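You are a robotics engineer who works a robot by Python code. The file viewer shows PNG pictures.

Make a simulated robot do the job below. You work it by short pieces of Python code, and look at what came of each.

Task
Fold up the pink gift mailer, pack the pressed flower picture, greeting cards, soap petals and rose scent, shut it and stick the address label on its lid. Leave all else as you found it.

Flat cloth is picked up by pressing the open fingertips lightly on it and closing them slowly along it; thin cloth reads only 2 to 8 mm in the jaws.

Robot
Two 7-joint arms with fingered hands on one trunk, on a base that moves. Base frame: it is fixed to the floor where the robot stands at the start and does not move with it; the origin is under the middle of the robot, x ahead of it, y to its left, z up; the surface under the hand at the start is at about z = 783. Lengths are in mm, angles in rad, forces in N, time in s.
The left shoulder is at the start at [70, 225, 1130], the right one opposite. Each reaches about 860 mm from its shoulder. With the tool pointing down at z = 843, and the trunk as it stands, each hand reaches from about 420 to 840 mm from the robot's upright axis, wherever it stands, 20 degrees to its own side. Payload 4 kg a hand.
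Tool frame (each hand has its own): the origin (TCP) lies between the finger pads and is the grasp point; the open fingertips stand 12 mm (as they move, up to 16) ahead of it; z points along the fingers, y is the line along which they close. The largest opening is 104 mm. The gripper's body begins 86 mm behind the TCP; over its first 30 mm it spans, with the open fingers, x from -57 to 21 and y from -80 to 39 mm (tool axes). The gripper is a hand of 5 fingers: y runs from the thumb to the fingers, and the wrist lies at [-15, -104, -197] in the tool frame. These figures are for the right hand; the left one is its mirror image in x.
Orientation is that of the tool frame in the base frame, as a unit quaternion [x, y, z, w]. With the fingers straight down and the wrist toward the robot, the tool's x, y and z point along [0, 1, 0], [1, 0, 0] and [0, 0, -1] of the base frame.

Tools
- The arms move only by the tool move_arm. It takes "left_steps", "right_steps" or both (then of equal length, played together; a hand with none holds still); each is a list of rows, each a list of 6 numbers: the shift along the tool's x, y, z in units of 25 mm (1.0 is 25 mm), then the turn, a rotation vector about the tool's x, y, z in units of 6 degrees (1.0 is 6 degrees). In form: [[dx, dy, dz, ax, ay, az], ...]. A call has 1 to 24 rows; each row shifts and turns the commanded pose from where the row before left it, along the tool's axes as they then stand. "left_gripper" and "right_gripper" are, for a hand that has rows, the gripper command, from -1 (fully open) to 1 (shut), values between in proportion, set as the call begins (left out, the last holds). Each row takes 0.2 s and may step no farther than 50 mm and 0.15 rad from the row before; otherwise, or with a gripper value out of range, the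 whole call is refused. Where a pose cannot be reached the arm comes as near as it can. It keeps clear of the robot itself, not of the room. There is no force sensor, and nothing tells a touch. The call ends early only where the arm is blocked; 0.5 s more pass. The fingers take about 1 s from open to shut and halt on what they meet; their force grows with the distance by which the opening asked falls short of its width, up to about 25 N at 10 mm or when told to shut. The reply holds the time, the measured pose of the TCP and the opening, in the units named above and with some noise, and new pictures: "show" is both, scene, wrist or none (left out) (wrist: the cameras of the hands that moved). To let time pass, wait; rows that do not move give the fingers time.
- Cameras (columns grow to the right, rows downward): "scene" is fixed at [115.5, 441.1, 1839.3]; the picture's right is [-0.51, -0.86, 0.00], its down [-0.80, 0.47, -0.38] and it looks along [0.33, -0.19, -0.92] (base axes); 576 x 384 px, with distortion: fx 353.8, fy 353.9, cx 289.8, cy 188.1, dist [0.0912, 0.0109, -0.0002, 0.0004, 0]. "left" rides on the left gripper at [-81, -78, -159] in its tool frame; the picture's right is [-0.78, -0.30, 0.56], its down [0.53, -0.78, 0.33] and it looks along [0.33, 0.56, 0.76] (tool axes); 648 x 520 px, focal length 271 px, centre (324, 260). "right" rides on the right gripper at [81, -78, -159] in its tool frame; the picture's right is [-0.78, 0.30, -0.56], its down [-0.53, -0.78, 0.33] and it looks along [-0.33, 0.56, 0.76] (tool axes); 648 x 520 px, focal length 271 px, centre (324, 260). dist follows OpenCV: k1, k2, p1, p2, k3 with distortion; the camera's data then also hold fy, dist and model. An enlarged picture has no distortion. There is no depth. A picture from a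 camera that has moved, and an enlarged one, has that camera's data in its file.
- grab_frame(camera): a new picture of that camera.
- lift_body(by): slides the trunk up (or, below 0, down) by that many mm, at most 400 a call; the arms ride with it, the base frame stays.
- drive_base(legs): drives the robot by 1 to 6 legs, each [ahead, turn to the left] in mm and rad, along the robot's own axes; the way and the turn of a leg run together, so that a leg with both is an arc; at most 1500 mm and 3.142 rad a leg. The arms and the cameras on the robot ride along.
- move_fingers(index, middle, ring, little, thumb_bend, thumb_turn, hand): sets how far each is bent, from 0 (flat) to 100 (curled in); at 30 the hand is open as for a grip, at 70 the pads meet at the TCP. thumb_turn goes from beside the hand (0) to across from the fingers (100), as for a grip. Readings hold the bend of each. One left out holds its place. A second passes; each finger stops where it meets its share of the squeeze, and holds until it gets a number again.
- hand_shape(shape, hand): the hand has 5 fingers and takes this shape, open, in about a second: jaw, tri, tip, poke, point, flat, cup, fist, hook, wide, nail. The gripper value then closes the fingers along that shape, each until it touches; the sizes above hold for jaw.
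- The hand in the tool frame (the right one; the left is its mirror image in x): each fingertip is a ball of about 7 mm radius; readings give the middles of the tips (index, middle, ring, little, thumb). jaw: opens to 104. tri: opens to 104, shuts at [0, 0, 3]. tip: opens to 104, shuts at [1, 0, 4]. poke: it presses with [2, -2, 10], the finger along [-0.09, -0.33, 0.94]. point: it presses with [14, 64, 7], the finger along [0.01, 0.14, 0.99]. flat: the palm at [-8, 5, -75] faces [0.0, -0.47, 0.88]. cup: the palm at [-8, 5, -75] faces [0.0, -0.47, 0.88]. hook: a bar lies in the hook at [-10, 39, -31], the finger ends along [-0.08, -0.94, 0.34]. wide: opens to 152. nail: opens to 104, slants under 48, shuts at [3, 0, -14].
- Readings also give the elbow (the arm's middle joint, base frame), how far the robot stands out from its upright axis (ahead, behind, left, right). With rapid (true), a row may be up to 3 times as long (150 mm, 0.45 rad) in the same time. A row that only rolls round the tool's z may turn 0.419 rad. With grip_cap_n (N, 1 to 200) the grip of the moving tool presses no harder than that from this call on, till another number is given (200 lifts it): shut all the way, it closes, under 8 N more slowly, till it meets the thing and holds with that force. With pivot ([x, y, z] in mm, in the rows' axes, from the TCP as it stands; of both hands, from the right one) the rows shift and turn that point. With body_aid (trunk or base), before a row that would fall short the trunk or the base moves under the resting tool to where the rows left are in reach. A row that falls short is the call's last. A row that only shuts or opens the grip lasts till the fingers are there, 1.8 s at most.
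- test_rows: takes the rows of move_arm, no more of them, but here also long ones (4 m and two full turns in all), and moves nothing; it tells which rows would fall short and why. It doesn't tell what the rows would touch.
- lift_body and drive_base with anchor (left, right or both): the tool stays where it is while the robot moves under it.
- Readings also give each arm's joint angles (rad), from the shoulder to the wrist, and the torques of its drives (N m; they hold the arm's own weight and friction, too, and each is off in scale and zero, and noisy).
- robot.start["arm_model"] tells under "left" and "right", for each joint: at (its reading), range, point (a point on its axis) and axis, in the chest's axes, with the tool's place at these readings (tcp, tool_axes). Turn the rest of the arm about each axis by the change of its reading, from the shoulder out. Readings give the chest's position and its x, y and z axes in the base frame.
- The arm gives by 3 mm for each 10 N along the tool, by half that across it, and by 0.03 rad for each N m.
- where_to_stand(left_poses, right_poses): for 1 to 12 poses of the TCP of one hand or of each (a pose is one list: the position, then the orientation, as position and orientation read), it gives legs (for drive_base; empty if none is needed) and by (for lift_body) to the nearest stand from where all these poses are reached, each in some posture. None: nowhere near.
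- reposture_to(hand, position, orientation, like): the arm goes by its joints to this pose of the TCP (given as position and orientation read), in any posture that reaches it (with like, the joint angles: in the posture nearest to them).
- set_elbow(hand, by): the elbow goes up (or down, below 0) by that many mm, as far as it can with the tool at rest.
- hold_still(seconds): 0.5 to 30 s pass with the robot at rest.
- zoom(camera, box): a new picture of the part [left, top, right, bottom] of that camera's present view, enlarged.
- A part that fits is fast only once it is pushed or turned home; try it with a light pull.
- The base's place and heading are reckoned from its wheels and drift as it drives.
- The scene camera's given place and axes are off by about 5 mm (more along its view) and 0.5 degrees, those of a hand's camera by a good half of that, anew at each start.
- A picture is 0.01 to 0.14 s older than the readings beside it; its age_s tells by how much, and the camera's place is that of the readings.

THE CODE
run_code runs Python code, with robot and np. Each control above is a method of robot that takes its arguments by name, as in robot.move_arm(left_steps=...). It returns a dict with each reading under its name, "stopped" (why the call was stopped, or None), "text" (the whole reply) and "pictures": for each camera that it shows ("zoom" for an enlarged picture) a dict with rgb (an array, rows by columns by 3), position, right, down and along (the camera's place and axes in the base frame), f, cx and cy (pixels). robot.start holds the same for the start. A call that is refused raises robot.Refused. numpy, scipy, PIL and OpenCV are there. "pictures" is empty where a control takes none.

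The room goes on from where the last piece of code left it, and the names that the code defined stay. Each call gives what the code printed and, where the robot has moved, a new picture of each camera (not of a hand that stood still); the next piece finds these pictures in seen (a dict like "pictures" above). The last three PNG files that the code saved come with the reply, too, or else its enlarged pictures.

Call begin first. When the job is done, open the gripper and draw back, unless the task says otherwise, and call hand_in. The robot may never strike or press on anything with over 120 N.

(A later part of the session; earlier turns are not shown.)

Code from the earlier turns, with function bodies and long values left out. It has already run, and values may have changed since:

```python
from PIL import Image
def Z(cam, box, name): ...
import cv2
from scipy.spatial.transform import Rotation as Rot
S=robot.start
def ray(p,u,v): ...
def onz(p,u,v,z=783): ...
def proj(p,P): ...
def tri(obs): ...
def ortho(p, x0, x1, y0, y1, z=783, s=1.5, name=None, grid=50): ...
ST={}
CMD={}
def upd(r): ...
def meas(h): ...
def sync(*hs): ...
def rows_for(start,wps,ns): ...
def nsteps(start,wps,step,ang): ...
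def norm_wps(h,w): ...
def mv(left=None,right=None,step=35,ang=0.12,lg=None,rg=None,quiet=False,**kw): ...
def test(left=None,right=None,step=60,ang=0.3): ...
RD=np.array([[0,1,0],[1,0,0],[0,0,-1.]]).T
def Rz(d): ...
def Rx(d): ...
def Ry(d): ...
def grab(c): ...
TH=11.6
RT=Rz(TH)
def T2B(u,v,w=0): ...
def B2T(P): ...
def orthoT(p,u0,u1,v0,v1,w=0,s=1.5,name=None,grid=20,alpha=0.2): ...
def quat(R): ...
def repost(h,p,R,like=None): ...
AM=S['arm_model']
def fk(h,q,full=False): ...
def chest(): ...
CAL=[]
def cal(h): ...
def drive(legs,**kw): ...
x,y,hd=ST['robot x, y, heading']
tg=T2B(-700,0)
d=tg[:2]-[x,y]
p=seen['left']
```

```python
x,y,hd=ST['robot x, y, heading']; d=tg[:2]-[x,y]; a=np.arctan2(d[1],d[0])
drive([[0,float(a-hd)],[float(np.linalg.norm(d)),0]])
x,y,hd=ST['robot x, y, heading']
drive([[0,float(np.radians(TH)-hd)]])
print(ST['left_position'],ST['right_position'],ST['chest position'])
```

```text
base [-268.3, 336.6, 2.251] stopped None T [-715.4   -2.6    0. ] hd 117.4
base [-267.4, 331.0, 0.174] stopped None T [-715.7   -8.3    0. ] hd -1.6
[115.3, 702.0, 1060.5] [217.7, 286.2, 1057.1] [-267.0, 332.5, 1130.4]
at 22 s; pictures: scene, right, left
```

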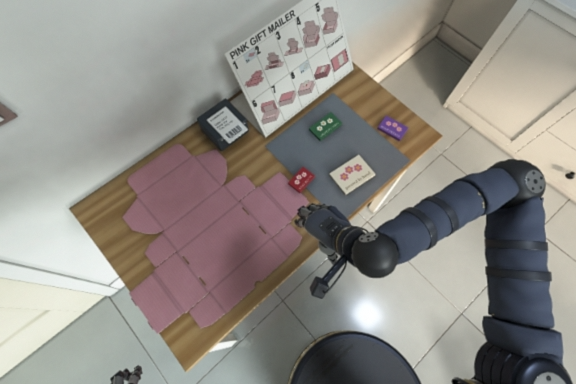

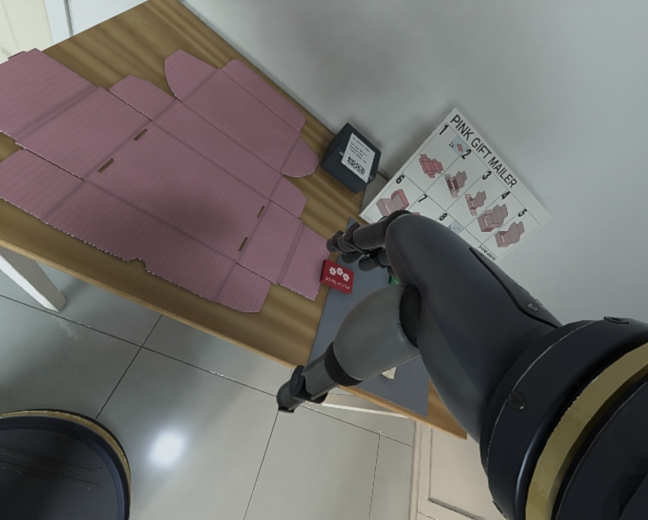

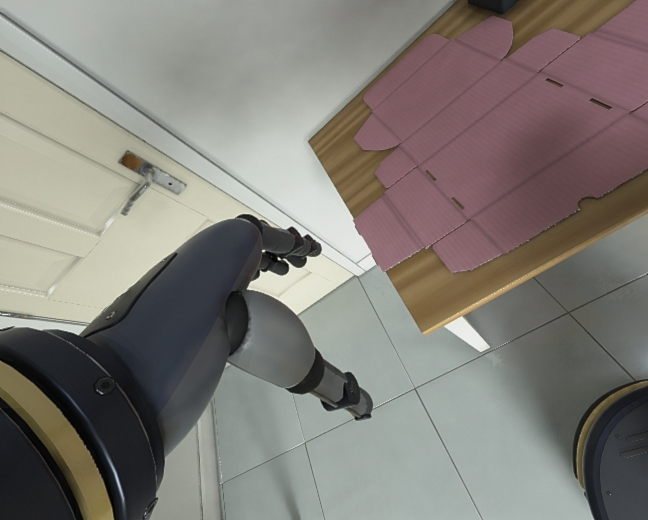

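```python
def ori(yaw=0,pitch=0,roll=0,spin=0): return RT@Rz(yaw)@Ry(-pitch)@Rx(roll)@RD@Rz(spin)
def P(u,v,w,R=None): return (T2B(u,v,w),R)
CAL=[]
SC0=[Z('scene',[60,100,330,380],'z1.png'),Z('scene',[240,60,450,240],'z1.png')]
cal('left');cal('right')
for L,Rr in [(P(-120,200,200,ori(-10,0)),P(-120,-200,200,ori(10,0))),
             (P(-40,230,150,ori(-50,10)),P(-40,-230,150,ori(50,10))),
             (P(-100,160,120,ori(-20,-15)),P(-100,-160,120,ori(20,-15))),
             (P(0,260,200,ori(-20,10)),P(0,-260,200,ori(20,10)))]:
    mv(left=L,right=Rr); robot.hold_still(seconds=0.5); upd(robot.hold_still(seconds=0.5))
    cal('left');cal('right')
    print(np.round(ST['left_joint angles'],2).tolist(),np.round(ST['right_joint angles'],2).tolist(),ST['chest position'])
ims=[orthoT(c[1],-220,420,-340,340,s=0.45,grid=100) for c in CAL]
Image.fromarray(np.vstack([np.hstack(ims[0::2]),np.hstack(ims[1::2])])).save('z1.png')
```

```text
left at [272.2 657.5 983.5] err [-2.   2.7  0.5] ang 0.2 open 103.8 t 24.5
right at [353.4 263.7 984. ] err [-1.3  0.7  1. ] ang 0.0 open 103.9 t 24.5
[-0.81, 2.39, 0.7, 1.83, 1.49, -0.7, 0.94] [1.66, 0.82, -1.54, 1.78, -1.95, 1.2, -2.32] [-266.9, 332.2, 1130.4]
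left at [322.  687.3 949.6] err [-24.6 -13.   16.6] ang 13.7 open 103.8 t 27.4
right at [401.5 254.1 954.9] err [-37.6   4.4  21.9] ang 17.8 open 103.9 t 27.4
[-1.13, 2.27, 0.92, 1.53, 2.01, -0.53, -0.18] [1.68, 0.85, -1.7, 1.54, -1.57, 0.78, -3.02] [-266.9, 332.2, 1129.9]
left at [299.1 609.4 923.6] err [ -2.8 -10.2  20.6] ang 10.1 open 103.8 t 30.6
right at [348.6 328.  923.8] err [-17.6  21.8  20.8] ang 17.9 open 103.9 t 30.6
[-1.16, 2.57, 0.96, 1.52, 1.68, -0.95, 0.76] [1.76, 0.46, -1.83, 1.41, -1.64, 1.25, -2.25] [-268.1, 332.6, 1130.7]
left at [ 355.9  737.5 1001.4] err [-23.8  -0.2  18.4] ang 10.0 open 103.8 t 33.2
right at [ 443.2  221.8 1003.3] err [-41.1  -6.5  20.3] ang 18.1 open 103.9 t 33.2
[-1.0, 2.33, 0.84, 1.51, 1.52, -0.6, 0.64] [1.85, 0.77, -1.8, 1.52, -1.9, 0.99, -2.34] [-266.3, 332.8, 1129.6]
at 34 s; pictures: scene, right, left, z1.png
```

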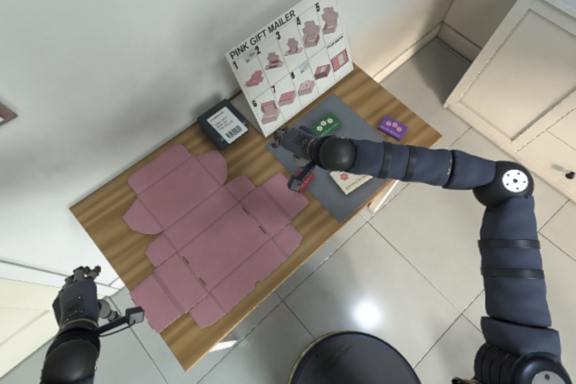

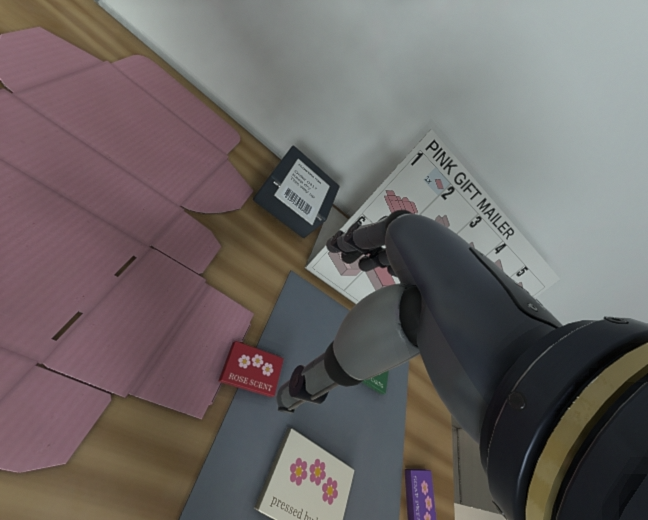

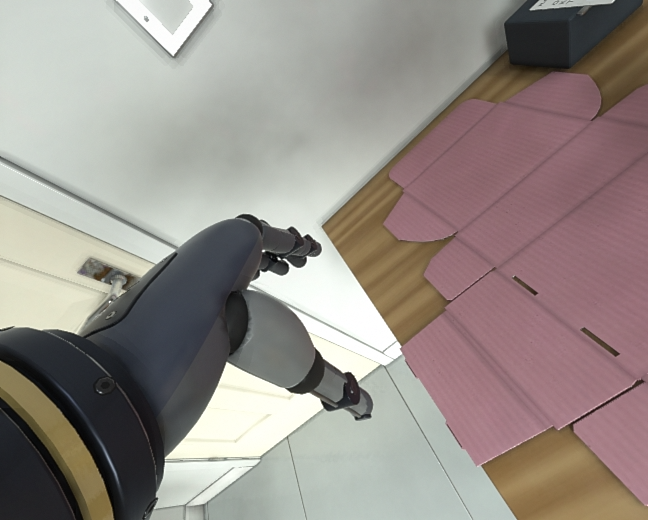

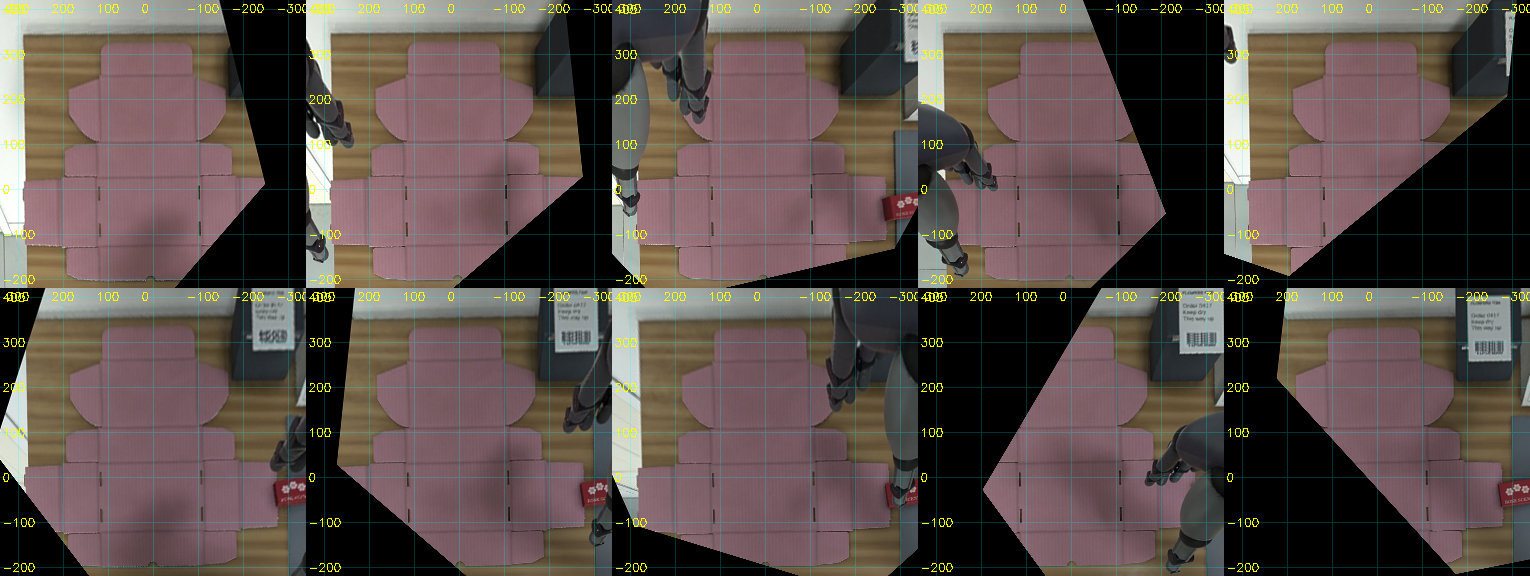

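```python
sync()
from scipy.optimize import least_squares
def ik(h,p,R,q0,dz=0,wq=0.02,qref=None,ch=None):
    c,C=chest() if ch is None else ch
    c=c+[0,0,dz]; pc=C.T@(p-c); Rc=C.T@R; rg=np.array(AM[h]['range']); q=np.clip(np.array(q0,float),rg[:,0]+.02,rg[:,1]-.02)
    for it in range(60):
        pp,RR,pts,ax=fk(h,q,True)
        e=np.r_[(pc-pp)/300,Rot.from_matrix(Rc@RR.T).as_rotvec()]
        if np.linalg.norm(e)<1e-4 and it>(8 if qref is not None else 0): break
        J=np.vstack([np.cross(ax,pp-pts).T/300,ax.T])
        Jp=J.T@np.linalg.inv(J@J.T+1e-3*np.eye(6))
        dq=Jp@e
        if qref is not None and it<25: dq+=0.3*(np.eye(7)-np.linalg.pinv(J)@J)@(np.array(qref)-q)
        dq*=min(1,0.4/np.abs(dq).max())
        q=np.clip(q+dq,rg[:,0]+.02,rg[:,1]-.02)
    pp,RR,pts,ax=fk(h,q,True)
    err=np.linalg.norm(pc-pp)+300*Rot.from_matrix(Rc@RR.T).magnitude()
    return q,err,np.minimum(q-rg[:,0],rg[:,1]-q).min(),c+C@pts[3]
rng=np.random.default_rng(0)
def iks(h,p,R,dz=0,n=25,show=6):
    rg=np.array(AM[h]['range']); out=[]
    for i in range(n):
        q,e,m,el=ik(h,p,R,rng.uniform(rg[:,0],rg[:,1]),dz,qref=rg.mean(1))
        if e<2 and all(np.abs(q-o[0]).max()>0.3 for o in out): out.append((q,m,el))
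    out.sort(key=lambda o:-o[1])
    for q,m,el in out[:show]: print('  ',np.round(q,2).tolist(),'margin',round(m,2),'elbowT',B2T(el))
    return out
for dz in(0,150):
  for h,s in(('left',1),('right',-1)):
    print(h,dz); iks(h,*P(-100,s*80,30,ori(-20*s,0)),dz=dz)
```

```text
left 0
   [1.38, 0.63, -1.67, 1.63, -2.25, 0.92, -2.21] margin 0.61 elbowT [-358.6  384.5  292.2]
   [0.57, 0.12, -0.34, 1.63, 0.27, -1.48, 0.08] margin 0.52 elbowT [-443.2  241.3   80.6]
   [0.53, -0.38, 0.17, 1.63, -0.17, -1.51, -0.45] margin 0.02 elbowT [-469.5   91.    90.9]
   [1.94, 0.32, -2.55, 1.63, -2.18, 0.4, -1.6] margin 0.02 elbowT [-333.7  299.3  446.4]
right 0
   [1.5, 0.48, -1.83, 1.55, -2.19, 0.84, -2.15] margin 0.67 elbowT [-355.2 -378.6  318.7]
   [0.73, 0.23, -0.66, 1.55, 0.44, -1.38, 0.31] margin 0.63 elbowT [-425.3 -303.1  115.2]
left 150
   [1.05, 0.51, -1.6, 1.34, 0.63, -0.72, 0.92] margin 0.91 elbowT [-375.8  350.8  346.7]
   [0.49, 0.22, -0.56, 1.34, 0.32, -1.02, 0.18] margin 0.62 elbowT [-469.1  272.1  217.9]
   [1.17, 0.49, -1.81, 1.34, -2.48, 0.64, -2.07] margin 0.38 elbowT [-358.7  346.2  376.4]
right 150
   [0.53, 0.12, -0.6, 1.26, 0.29, -1.01, 0.16] margin 0.53 elbowT [-470.7 -269.1  221.8]
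   [1.21, 0.36, -1.87, 1.26, -2.44, 0.62, -2.07] margin 0.43 elbowT [-361.5 -341.9  379.5]
   [0.42, -0.36, 0.14, 1.26, -0.12, -1.06, -0.45] margin 0.04 elbowT [-503.6 -124.2  221.8]
at 34 s; pictures: none, as the robot has not moved
```

```python
def mv(left=None,right=None,step=35,ang=0.12,lg=None,rg=None,quiet=False,tol=12,**kw):
    global LAST
    W={h:norm_wps(h,w) for h,w in(('left',left),('right',right)) if w is not None}
    N=[nsteps(CMD[h],W[h],step,ang) for h in W]
    ns=[max(x) for x in zip(*N)]
    RP={h:rows_for(CMD[h],W[h],ns) for h in W}
    n=sum(ns); r=None
    for i in range(0,n,24):
        a={h+'_steps':RP[h][0][i:i+24] for h in W}
        if i==0:
            if lg is not None: a['left_gripper']=lg
            if rg is not None: a['right_gripper']=rg
        r=LAST=upd(robot.move_arm(**a,**kw))
        for h in W: CMD[h]=RP[h][1][min(n,i+24)-1]
        extra=[l for l in r['text'].split('\n') if l.split(':')[0] not in ST and l.strip()]
        if extra: print('NOTE',extra)
        bad=any(np.linalg.norm(meas(h)[0]-CMD[h][0])>tol or Rot.from_matrix(meas(h)[1].T@CMD[h][1]).magnitude()>0.12 for h in W)
        if r['stopped'] or bad or any('short' in l for l in extra):
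            print('STOPPED',r['stopped'],[ (h,B2T(meas(h)[0]),B2T(CMD[h][0]),np.round(ST[h+'_joint angles'],2).tolist()) for h in W]); sync(*W.keys()); raise RuntimeError('stopped')
    if not quiet:
        for h in W:
            p,R=meas(h); print(h,'T',B2T(p),'err',(p-CMD[h][0])@RT,'ang',round(np.degrees(Rot.from_matrix(R.T@CMD[h][1]).magnitude()),1),'open',ST[h+'_opening'],'q',np.round(ST[h+'_joint angles'],2).tolist())
    return r
def lift(by,**kw):
    r=upd(robot.lift_body(by=by,**kw)); sync(); print('chest',ST['chest position'],r['stopped']); return r
lift(100)
QN=[0.6,0.3,-0.6,1.5,0.4,-1.3,0.3]
for h,s in(('left',1),('right',-1)):
    tgt=P(-170,s*220,230,ori(-10*s,10))
    q,e,m,el=ik(h,*tgt,QN,qref=QN); print(np.round(q,2).tolist(),e,m)
    repost(h,*tgt,like=q)
```

```text
chest [-265.9, 332.9, 1227.3] None
[0.45, 0.63, -0.22, 2.15, 0.57, -1.54, 0.39] 0.0022091908199921868 0.3619194604821758
left [ 221.2  663.9 1012.5] [-0.89, 2.19, 0.58, 2.15, 0.69, -0.69, 1.52] elbow [-117.1, 854.8, 1340.9]
[0.54, 0.55, -0.34, 2.1, 0.52, -1.55, 0.39] 0.0003287084170801272 0.41174817766692273
right [ 309.   234.2 1013.4] [0.71, 0.8, -0.63, 2.1, 0.65, -1.38, 0.65] elbow [44.6, -74.0, 1058.3]
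at 44 s; pictures: scene, right, left
```

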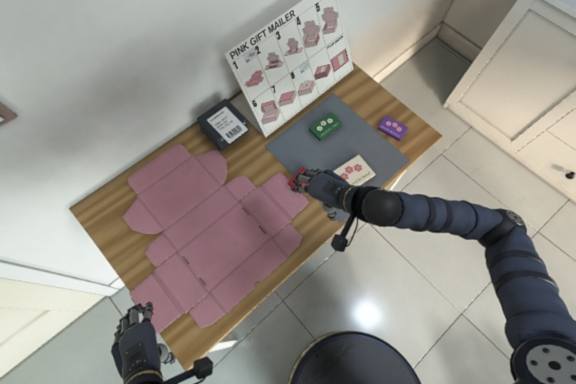

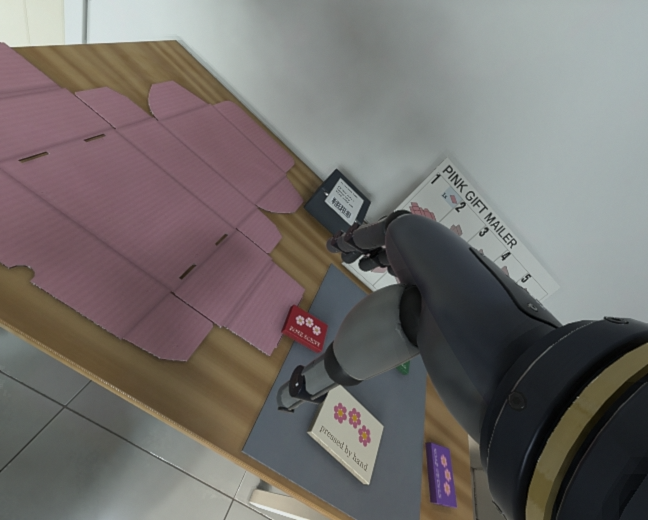

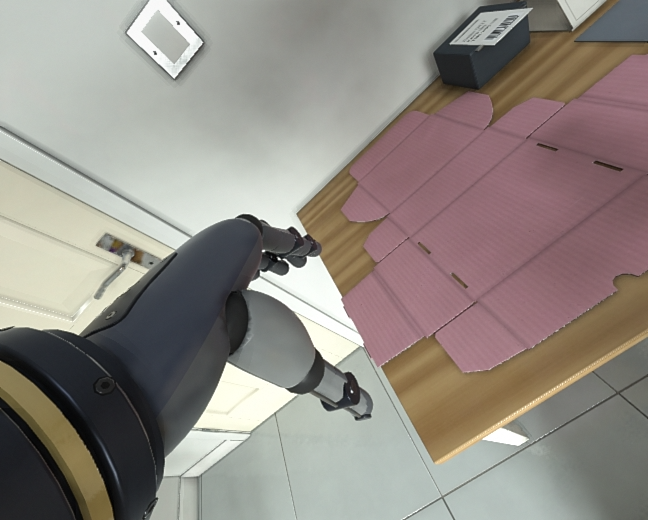

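```python
r=upd(robot.set_elbow(hand='left',by=-300)); print(r['text'][:200]); print(np.round(ST['left_joint angles'],2).tolist(),B2T(ST['left_elbow']))
print([l for l in r['text'].split('\n') if l.split(':')[0] not in ST])
```

```text
time: 45.2
left_position: [220.9, 664.1, 1012.4]
left_orientation: [0.693, 0.716, 0.062, 0.062]
left_opening: 103.8
left_shape: jaw
left_bend: [30.0, 30.0, 30.0, 30.0, 30.0, 97.0]
left_fingertips: [[-
[-1.15, 2.05, 0.92, 2.14, 0.75, -0.82, 1.3] [-474.6  499.   504.5]
[]
at 45 s; pictures: scene
```

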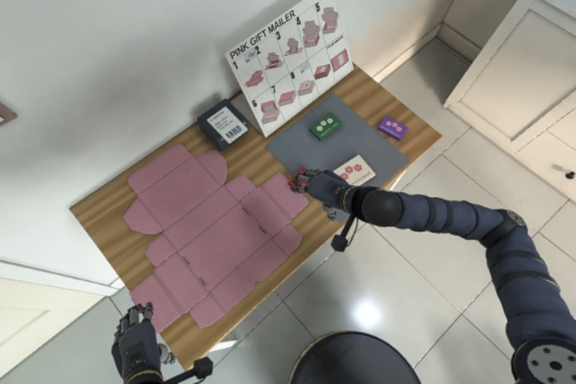

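```python
tgt=P(-300,450,200,ori(10,20))
q,e,m,el=ik('left',*tgt,QN,qref=QN); print(np.round(q,2).tolist(),e,m)
try:
    repost('left',*tgt,like=q)
except robot.Refused as ex: print(ex)
```

```text
[-0.22, 0.37, 0.8, 2.31, 0.71, -1.34, -0.11] 0.026954604931865897 0.20491853378644453
left [ 47.3 864.3 983.5] [-0.55, 0.67, 0.75, 2.31, 0.74, -1.04, 0.25] elbow [-391.4, 757.7, 1010.3]
at 48 s; pictures: scene, left
```

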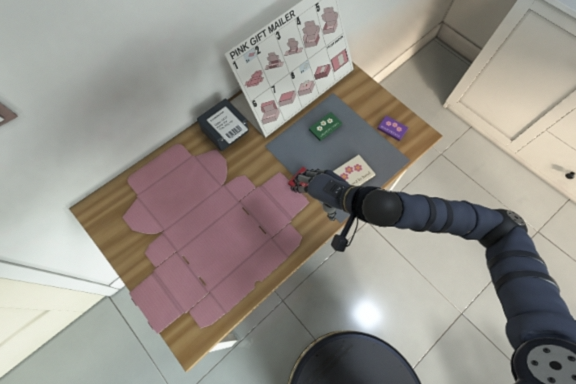

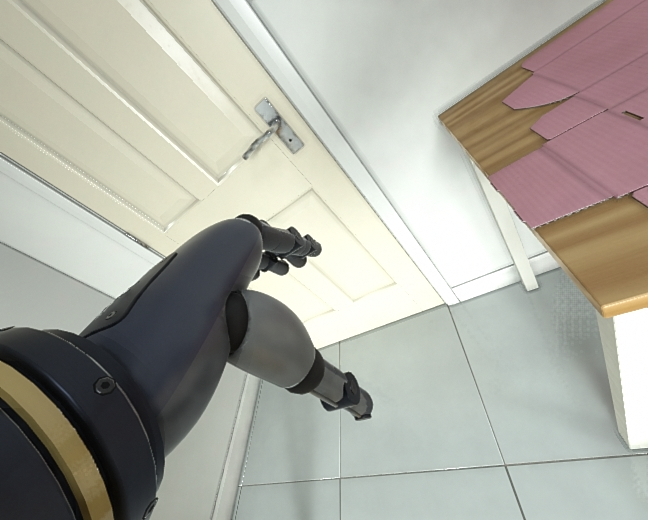

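```python
def hold(s=0.5): return upd(robot.hold_still(seconds=s))
for L,Rr in [(P(-170,220,150,ori(-10,20)),P(-170,-220,150,ori(10,20))),
             (P(-60,230,110,ori(-60,20)),P(-60,-230,110,ori(60,20))),
             (P(-120,170,80,ori(0,0)),P(-120,-170,80,ori(0,0))),
             (P(-140,170,150,ori(15,0)),P(-140,-170,150,ori(-15,0)))]:
    mv(left=L,right=Rr); hold()
    cal('left');cal('right')
print(len(CAL))
```

```text
left T [-171.3  220.5  152.2] err [-1.3  0.5  2.2] ang 0.2 open 103.8 q [0.11, 0.57, -0.17, 2.14, 0.35, -1.11, 0.33]
right T [-167.9 -219.4  149.3] err [ 2.1  0.6 -0.7] ang 0.1 open 103.9 q [0.4, 0.82, -0.64, 2.09, 0.3, -1.01, 0.73]
left T [-60.2 229.2 109.8] err [-0.2 -0.8 -0.2] ang 0.2 open 103.8 q [0.71, 0.6, -0.42, 1.1, 1.59, -1.14, -1.14]
right T [ -61.5 -229.5  110.3] err [-1.5  0.5  0.3] ang 0.2 open 103.9 q [0.89, 0.64, -0.84, 1.06, 1.86, -0.96, -1.16]
left T [-120.5  171.2   80.1] err [-0.5  1.2  0.1] ang 0.4 open 103.8 q [0.51, 0.47, -0.56, 1.72, 0.3, -1.36, 0.62]
right T [-119.3 -169.3   81.5] err [0.7 0.7 1.5] ang 0.4 open 103.9 q [0.85, 0.6, -1.09, 1.66, 0.49, -1.23, 0.94]
left T [-142.4  169.2  149.3] err [-2.4 -0.8 -0.7] ang 0.2 open 103.8 q [0.57, 0.41, -0.53, 1.88, 0.18, -1.72, 0.82]
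right T [-140.4 -171.8  149.3] err [-0.4 -1.8 -0.7] ang 0.4 open 103.9 q [0.9, 0.57, -1.02, 1.82, 0.44, -1.6, 1.18]
18
at 60 s; pictures: scene, right, left
```

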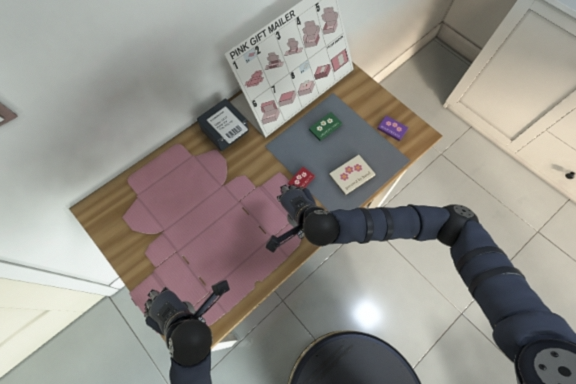

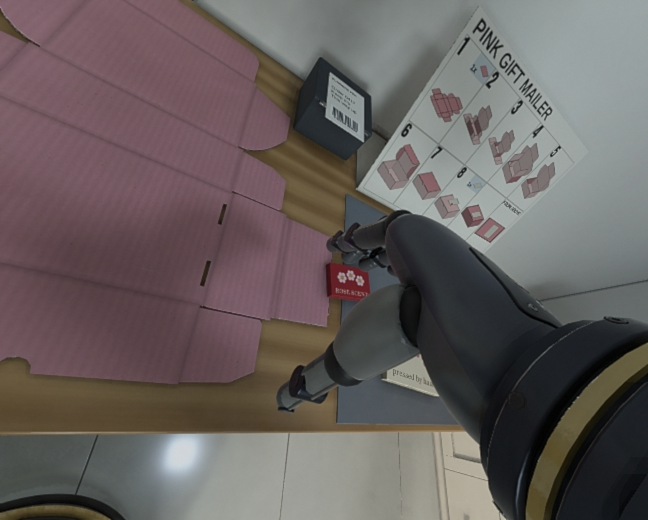

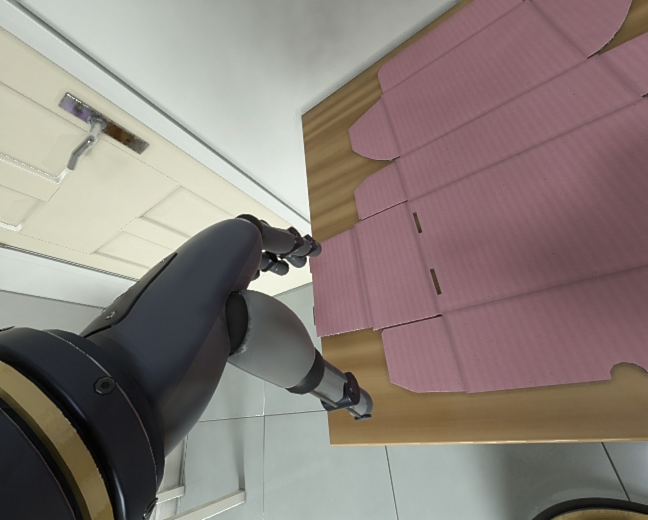

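```python
FE=[(41,113),(-41,113),(41,-113),(-41,-113),(-146,0),(-140,189),(-140,-189),(138,190),(138,-190),(279,179),(279,-179),(303,108),(303,-108),(158,120),(158,-120),(80,192),(80,-192),(-80,192),(-80,-192),(377,98),(377,-98),(74,-282)]
def pinkch(im):
    a=cv2.cvtColor(im,cv2.COLOR_RGB2LAB).astype(np.float32); return a[...,1]-a[...,2]
s_=2.0; U1,V1=430,340
ref=pinkch(orthoT(SC0[0],-260,U1,-340,V1,s=s_,grid=0))
obs=[]
for ci,(h,p,_) in enumerate(CAL):
    raw=orthoT(p,-260,U1,-340,V1,s=s_,grid=0); im=pinkch(raw); valid=raw.sum(2)>0; k=0
    for fi,(u,v) in enumerate(FE):
        r0=int((U1-u)*s_);c0=int((V1-v)*s_); a=44
        t=ref[r0-a:r0+a+1,c0-a:c0+a+1]
        r1=int((U1-(u*0.985-44))*s_);c1=int((V1-(v*0.985+9))*s_); b=a+24
        if r1-b<0 or c1-b<0 or not valid[r1-b:r1+b+1,c1-b:c1+b+1].all(): continue
        m=cv2.matchTemplate(im[r1-b:r1+b+1,c1-b:c1+b+1],t,cv2.TM_CCOEFF_NORMED)
        i,j=np.unravel_index(m.argmax(),m.shape)
        if m.max()<0.85 or not(0<i<m.shape[0]-1 and 0<j<m.shape[1]-1): continue
        di=0.5*(m[i-1,j]-m[i+1,j])/(m[i-1,j]-2*m[i,j]+m[i+1,j]); dj=0.5*(m[i,j-1]-m[i,j+1])/(m[i,j-1]-2*m[i,j]+m[i,j+1])
        uu=U1-(r1-24+i+di)/s_; vv=V1-(c1-24+j+dj)/s_
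        obs.append((ci,fi,proj(p,T2B(uu,vv))[0])); k+=1
    print(ci,h,k,end='; ')
def corr(p,d):
    C=np.array([p['right'],p['down'],p['along']]).T; C2=C@Rot.from_rotvec(d[3:]).as_matrix()
    q=dict(p); q['position']=p['position']+C@d[:3]; q['right'],q['down'],q['along']=C2.T; return q
scobs=[proj(SC0[0],T2B(u,v))[0] for u,v in FE]
def res(x):
    D={'left':x[:6],'right':x[6:12],'scene':x[12:18]}; z=x[18]; Pt=np.c_[x[19:].reshape(-1,2),np.full(len(FE),z)]
    cs=[corr(p,D[h]) for h,p,_ in CAL]
    r=[proj(cs[ci],Pt[fi])[0]-uv for ci,fi,uv in obs]
    r+=list(proj(corr(SC0[0],D['scene']),Pt)-np.array(scobs))
    return np.r_[np.concatenate(r),x[:3]/3*.6,x[3:6]/0.005*.6,x[6:9]/3*.6,x[9:12]/0.005*.6,x[12:15]/40,x[15:18]/0.02]
x0=np.r_[np.zeros(18),785,np.array([T2B(u-44,v+9)[:2] for u,v in FE]).ravel()]
sol=least_squares(res,x0,loss='soft_l1',f_scale=0.7,x_scale=np.r_[[1,1,1,.002,.002,.002]*3,np.ones(len(x0)-18)])
x=sol.x; print('\nrms',np.sqrt(np.mean(sol.fun**2)),np.median(np.abs(sol.fun)))
for i,n in enumerate(('left','right','scene')): print(n,x[6*i:6*i+3],np.round(np.degrees(x[6*i+3:6*i+6]),2).tolist())
print('z',x[18])
PT=np.c_[x[19:].reshape(-1,2),np.full(len(FE),x[18])]
for f,q in zip(FE,PT): print(f,B2T(q)[:2],end=' ')
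```

```text
0 left 17; 1 right 19; 2 left 17; 3 right 18; 4 left 17; 5 right 18; 6 left 9; 7 right 12; 8 left 11; 9 right 11; 10 left 17; 11 right 16; 12 left 17; 13 right 16; 14 left 10; 15 right 9; 16 left 10; 17 right 10; 
rms 0.5432034894181427 0.2845555842137628
left [-1.3 -1.1  0.9] [0.23, 0.44, -0.19]
right [-0.4 -0.7 -2.7] [-0.45, 0.04, 0.01]
scene [21.7 20.9 -1.4] [-0.57, 0.1, -0.95]
z 780.8060350640718
(41, 113) [ -5.7 115.3] (-41, 113) [-87.1 114.3] (41, -113) [  -2.2 -108.8] (-41, -113) [ -83.4 -110.3] (-146, 0) [-189.1    0.5] (-140, 189) [-185.9  188.2] (-140, -189) [-181.1 -186.7] (138, 190) [ 88.7 192.4] (138, -190) [  94.  -183.4] (279, 179) [227.9 183.6] (279, -179) [ 232.3 -170.1] (303, 108) [251.8 114. ] (303, -108) [255.1 -99.4] (158, 120) [109.3 124.9] (158, -120) [ 113.5 -114.5] (80, 192) [ 31.4 194.3] (80, -192) [  37.4 -186.4] (-80, 192) [-126.8  191.8] (-80, -192) [-122.  -190.7] (377, 98) [324.7 104.5] (377, -98) [327.3 -88.4] (74, -282) [  31.7 -275.2]
at 60 s; pictures: none, as the robot has not moved
```

```python
DC={'left':x[:6].copy(),'right':x[6:12].copy(),'scene':x[12:18].copy()}
A=np.array(FE,float); B=PT[:,:2]
za=A[:,0]+1j*A[:,1]; zb=B[:,0]+1j*B[:,1]
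co=np.linalg.lstsq(np.c_[za,np.ones(len(za))],zb,rcond=None)[0]
print(abs(co[0]),np.degrees(np.angle(co[0])),co[1])
TH=float(np.degrees(np.angle(co[0]))); RT=Rz(TH); TO=np.array([co[1].real,co[1].imag,778.5])
def fix(c,p): return corr(p,DC[c])
def grab(c): return fix(c,robot.grab_frame(camera=c)['pictures'][c])
def Z(cam,box,name=None):
    p=robot.zoom(camera=cam,box=[float(b) for b in box])['pictures']['zoom']
    if name: Image.fromarray(p['rgb']).save(name)
    # apply the mount correction of the parent camera
    par=robot.grab_frame(camera=cam)['pictures'][cam] if cam!='scene' else S['pictures']['scene']
    C0=np.array([par['right'],par['down'],par['along']]).T; d=DC[cam]
    W=C0@Rot.from_rotvec(d[3:]).as_matrix()@C0.T
    q=dict(p); q['position']=p['position']+C0@d[:3]
    for k in('right','down','along'): q[k]=W@p[k]
    return q
print(SC0[0]['along']*1000,S['pictures']['scene']['along']*1000)
orthoT(fix('right',CAL[15][1]),-200,200,-320,60,w=2.3,s=3,name='o1.png',grid=10,alpha=0.12)
orthoT(fix('left',CAL[12][1]),-200,400,-200,300,w=2.3,s=2,name='o2.png',grid=20,alpha=0.12)
```

```text
0.9884426574265448 12.447934134688502 (387.16625834251835+476.4394842572402j)
[ 328.7 -192.3 -924.6] [ 328.7 -192.3 -924.6]
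at 60 s; pictures: o1.png, o2.png
```

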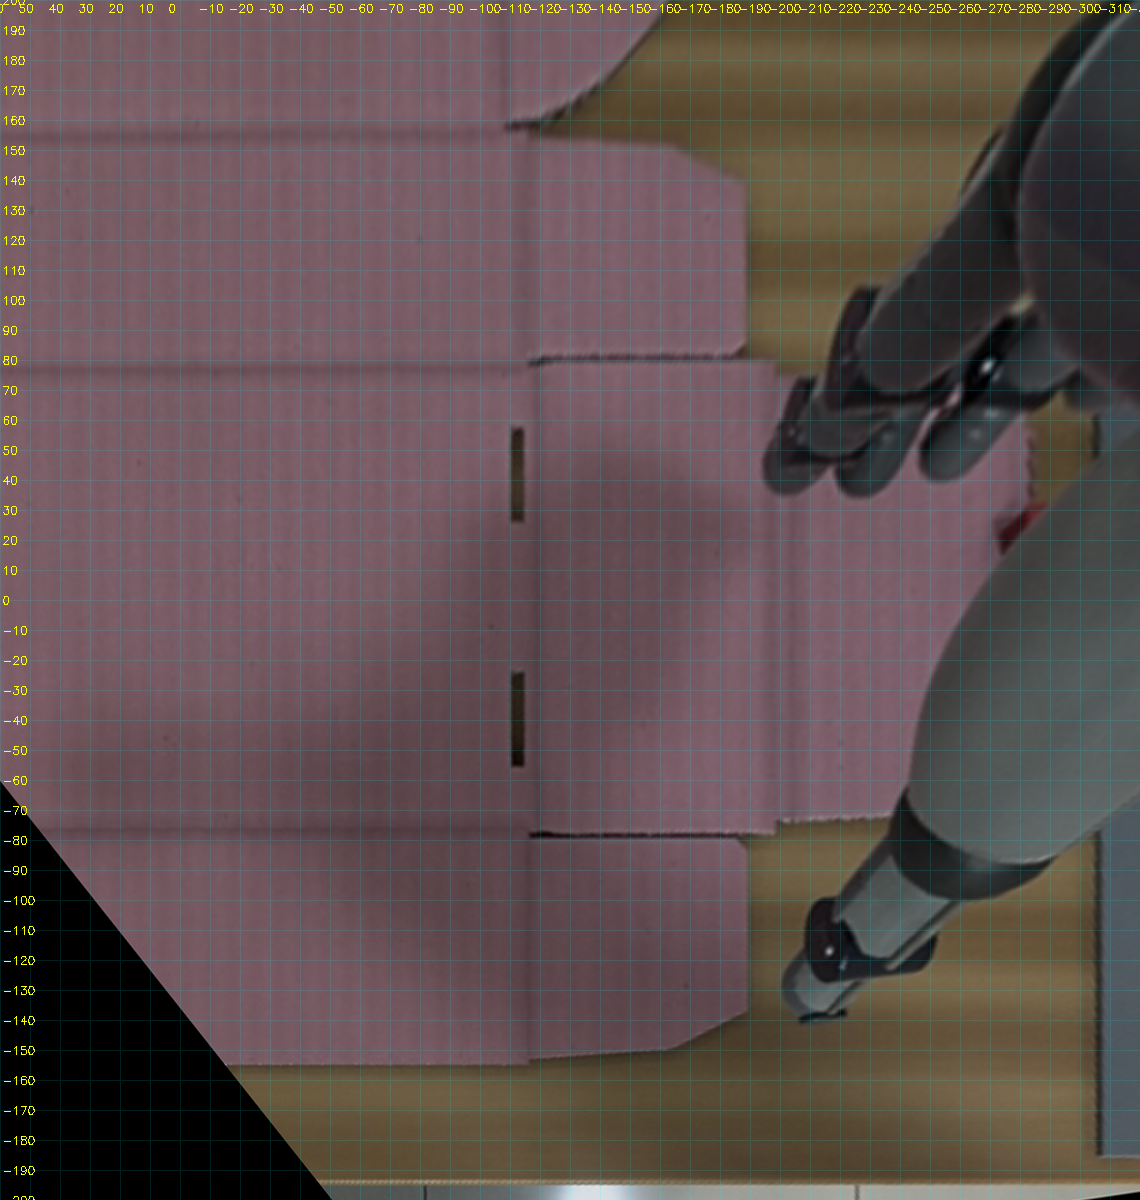

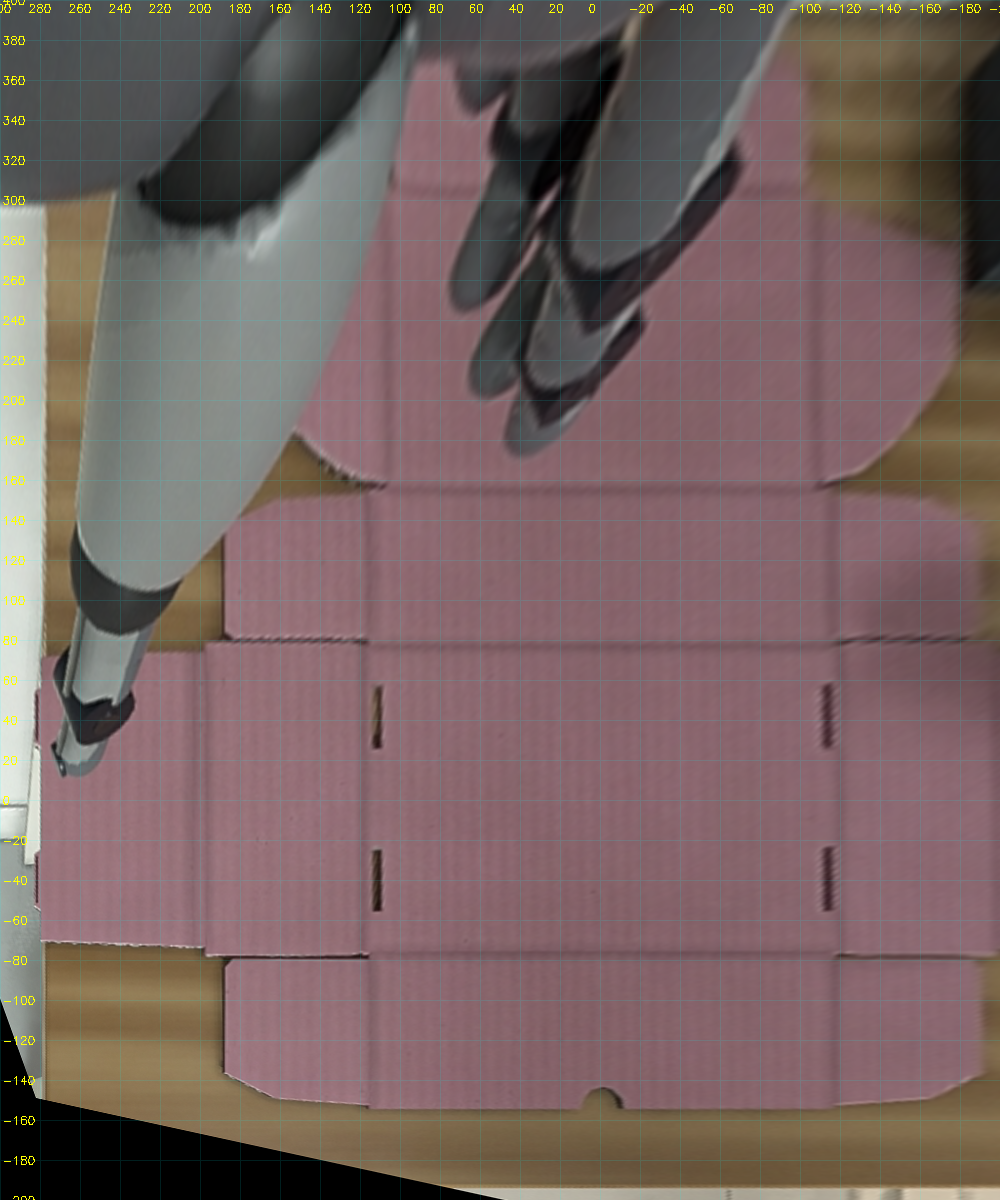

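```python
mv(left=P(-170,260,200,ori(-10,20)),right=P(-120,-470,160,ori(-10,10)));hold()
pr=grab('right'); sc=Z('scene',[275,90,425,220],'z1.png')
def height_of(pa,pb,u0,u1,v0,v1,rng_=np.arange(2,60,1.)):
    sc_=[]
    for w in rng_:
        a=cv2.GaussianBlur(orthoT(pa,u0,u1,v0,v1,w=w,s=1.5,grid=0).mean(2),(0,0),1.2);b=cv2.GaussianBlur(orthoT(pb,u0,u1,v0,v1,w=w,s=1.5,grid=0).mean(2),(0,0),1.2)
        sc_.append(np.corrcoef(a.ravel(),b.ravel())[0,1])
    i=int(np.argmax(sc_)); return rng_[i],round(sc_[i],2)
orthoT(sc,-200,200,-760,-240,w=20,s=2,name='o1.png')
orthoT(pr,-200,200,-760,-240,w=20,s=2,name='o2.png')
```

```text
left T [-170.4  260.7  198.7] err [-0.4  0.7 -1.3] ang 0.2 open 103.8 q [-0.02, 0.95, -0.1, 2.33, 0.49, -1.05, 0.62]
right T [-120.7 -468.6  162.2] err [-0.7  1.4  2.2] ang 0.3 open 103.9 q [0.65, 1.32, -0.84, 1.77, 0.79, -0.77, 0.78]
at 63 s; pictures: scene, right, left, z1.png, o1.png, o2.png
```

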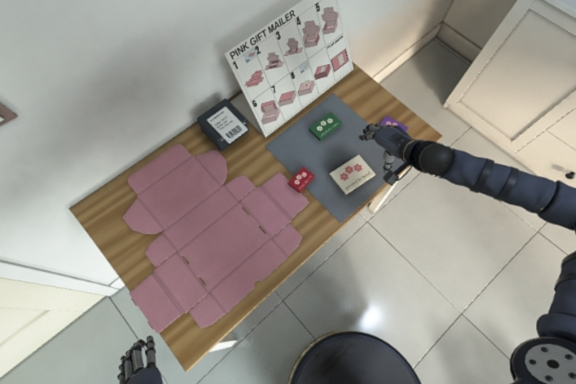

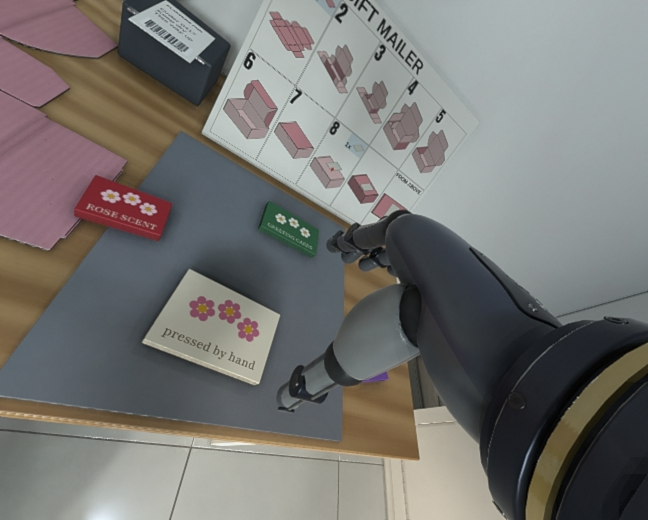

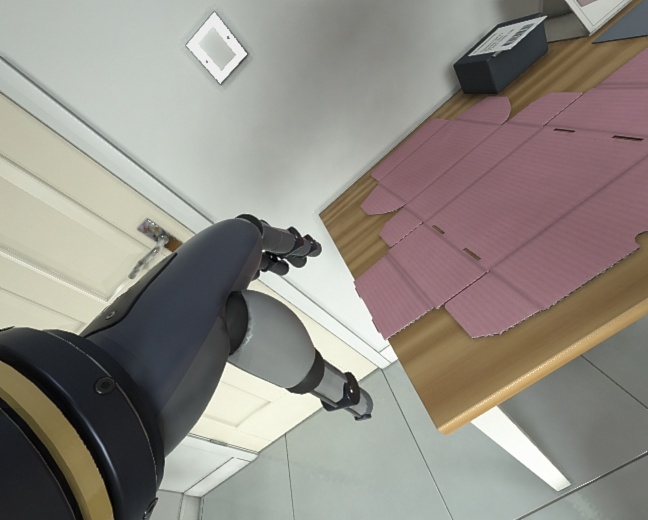

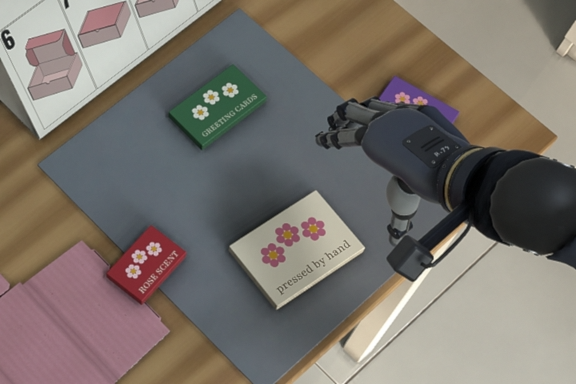

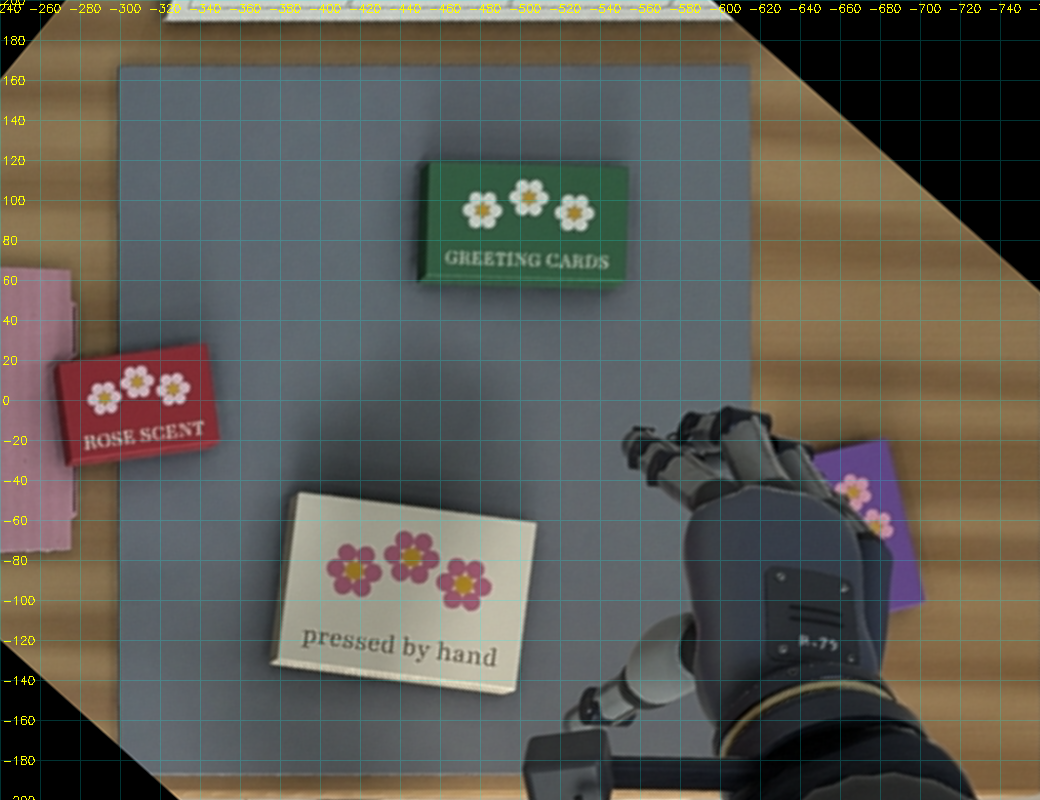

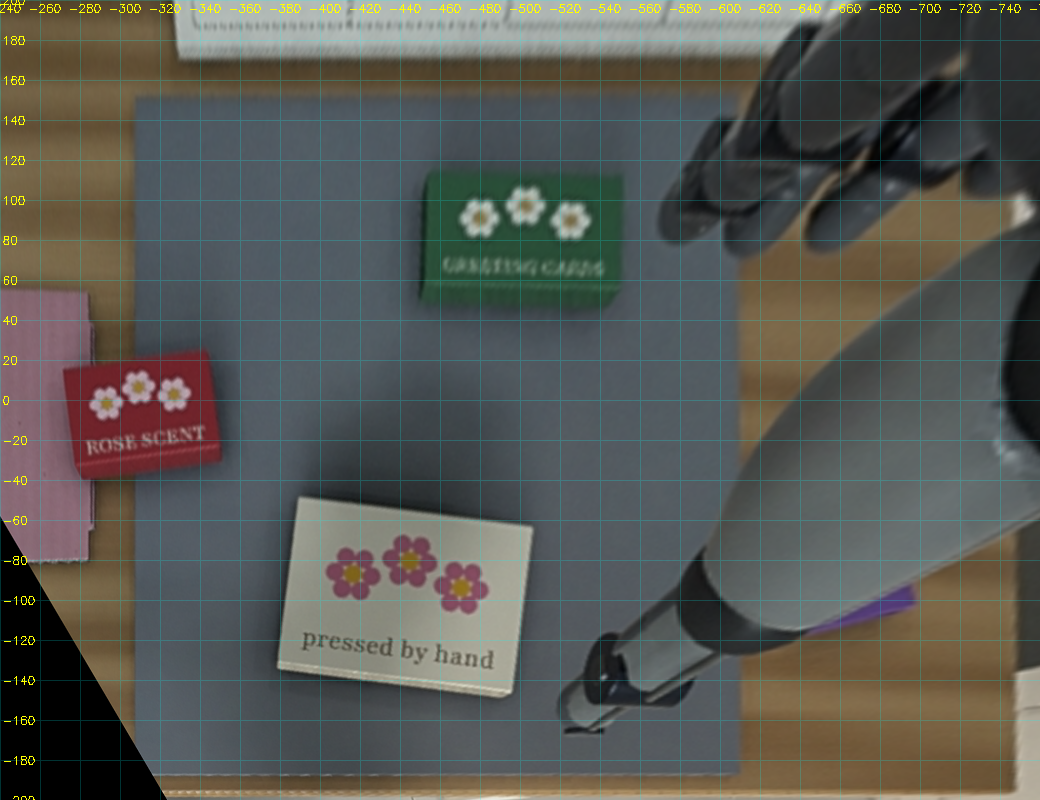

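```python
def G(o): return float(np.clip(1-2*o/104,-1,1))
def tipsT(h):
    p,R=meas(h); return np.array([B2T(p+R@np.array(t)) for t in ST[h+'_fingertips']])
def force(h,tau0):
    c,C=chest(); pp,RR,pts,ax=fk(h,ST[h+'_joint angles'],True)
    J=np.cross(ax,(pp-pts)/1000)
    return (C@np.linalg.lstsq(J,np.array(ST[h+'_joint torques'])-tau0,rcond=None)[0])@RT
mv(left=P(0,20,40,ori(-10,0)),lg=1); hold(1)
print(ST['left_fingertips'],ST['left_bend'],ST['left_opening'])
mv(left=P(0,20,20))
t0=np.array(ST['left_joint torques'])
for w in np.arange(18,8,-1.):
    mv(left=P(0,20,w),quiet=True)
    print(w,B2T(meas('left')[0]),'low tip',round(tipsT('left')[:,2].min(),1),ST['left_bend'],'F',force('left',t0))
mv(left=P(0,20,40))
```

```text
left T [ 0.3 20.4 38.8] err [ 0.3  0.4 -1.2] ang 0.1 open 27.7 q [0.74, 0.08, -0.7, 1.13, 0.2, -1.11, 0.5]
[[-5.6, 2.8, 4.9], [11.0, 3.2, 4.0], [26.8, 4.5, 0.1], [42.6, 5.2, -13.4], [0.0, -8.8, 3.3]] [70.0, 71.0, 71.0, 71.0, 70.0, 100.0] 0.0
left T [ 2.5 20.2 18.9] err [ 2.5  0.2 -1.1] ang 0.2 open 0.0 q [0.73, 0.07, -0.7, 1.08, 0.19, -1.05, 0.5]
18.0 [-0.4 19.6 16.8] low tip 12.7 [70.0, 71.0, 71.0, 71.0, 73.0, 100.0] F [ 2.  -0.4 -1.4]
17.0 [-0.1 19.7 16.4] low tip 11.8 [71.0, 71.0, 71.0, 71.0, 74.0, 100.0] F [ 3.4 -1.6 -2.1]
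16.0 [ 0.5 20.5 15.6] low tip 11.0 [71.0, 71.0, 71.0, 71.0, 74.0, 100.0] F [ 3.1 -1.5 -3. ]
15.0 [ 0.6 20.4 15.4] low tip 11.0 [71.0, 71.0, 71.0, 71.0, 74.0, 100.0] F [ 4.  -2.2 -5.9]
14.0 [ 0.6 20.4 15.4] low tip 11.0 [71.0, 71.0, 71.0, 71.0, 74.0, 100.0] F [ 0.3 -0.9 -3.3]
13.0 [ 0.4 20.5 15.4] low tip 11.0 [71.0, 71.0, 71.0, 71.0, 74.0, 100.0] F [-1.5 -0.9 -4.7]
12.0 [ 0.5 20.4 15.3] low tip 10.9 [71.0, 71.0, 71.0, 71.0, 74.0, 100.0] F [ 2.6 -1.4 -8.4]
11.0 [ 0.6 20.4 15.3] low tip 10.9 [71.0, 71.0, 71.0, 71.0, 74.0, 100.0] F [  3.3  -2.4 -10.7]
10.0 [ 0.8 20.4 15.2] low tip 10.8 [71.0, 71.0, 71.0, 71.0, 74.0, 100.0] F [  3.5  -2.6 -10.6]
9.0 [ 1.  21.  16.9] low tip 13.1 [71.0, 71.0, 71.0, 71.0, 74.0, 100.0] F [  5.2  -3.  -13.2]
left T [ 0.4 19.2 40. ] err [ 0.4 -0.8  0. ] ang 0.0 open 0.0 q [0.73, 0.08, -0.69, 1.14, 0.2, -1.11, 0.5]
at 73 s; pictures: scene, left
```

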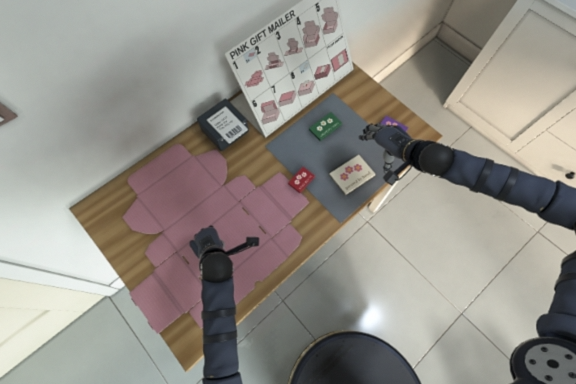

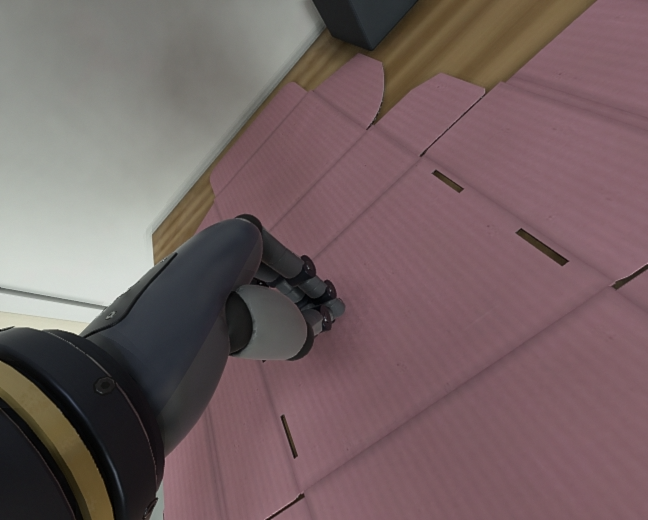

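```python
TO[2]=780.2
mv(left=P(-100,150,130,ori(-20,10)))
# thumb at tool x=0, fingers at x=6..-28 : put TCP 8 mm toward +v of the item's middle
mv(right=P(-1,-303,70,ori(7.5,0)),rg=G(80)); hold()
mv(right=P(-1,-303,40)); hold()
print(tipsT('right'))
pr=grab('right')
orthoT(pr,-70,70,-390,-230,w=15,s=4,name='o1.png',grid=10)
```

```text
left T [-100.9  150.1  131. ] err [-0.9  0.1  1. ] ang 0.2 open 0.0 q [0.43, 0.61, -0.52, 1.95, 0.49, -1.18, 0.39]
right T [  -2.6 -302.5   69.3] err [-1.6  0.5 -0.7] ang 0.3 open 78.7 q [0.93, 0.67, -1.02, 1.22, 0.88, -0.89, 0.32]
right T [  -1.4 -303.8   40.1] err [-0.4 -0.8  0.1] ang 0.3 open 78.7 q [0.9, 0.64, -1.02, 1.15, 0.86, -0.83, 0.3]
[[  44.9 -291.9   35.9]
 [  47.  -308.7   35.7]
 [  49.1 -324.5   39.9]
 [  51.4 -338.8   54.9]
 [ -48.7 -309.7   37.1]]
at 80 s; pictures: scene, right, left, o1.png
```

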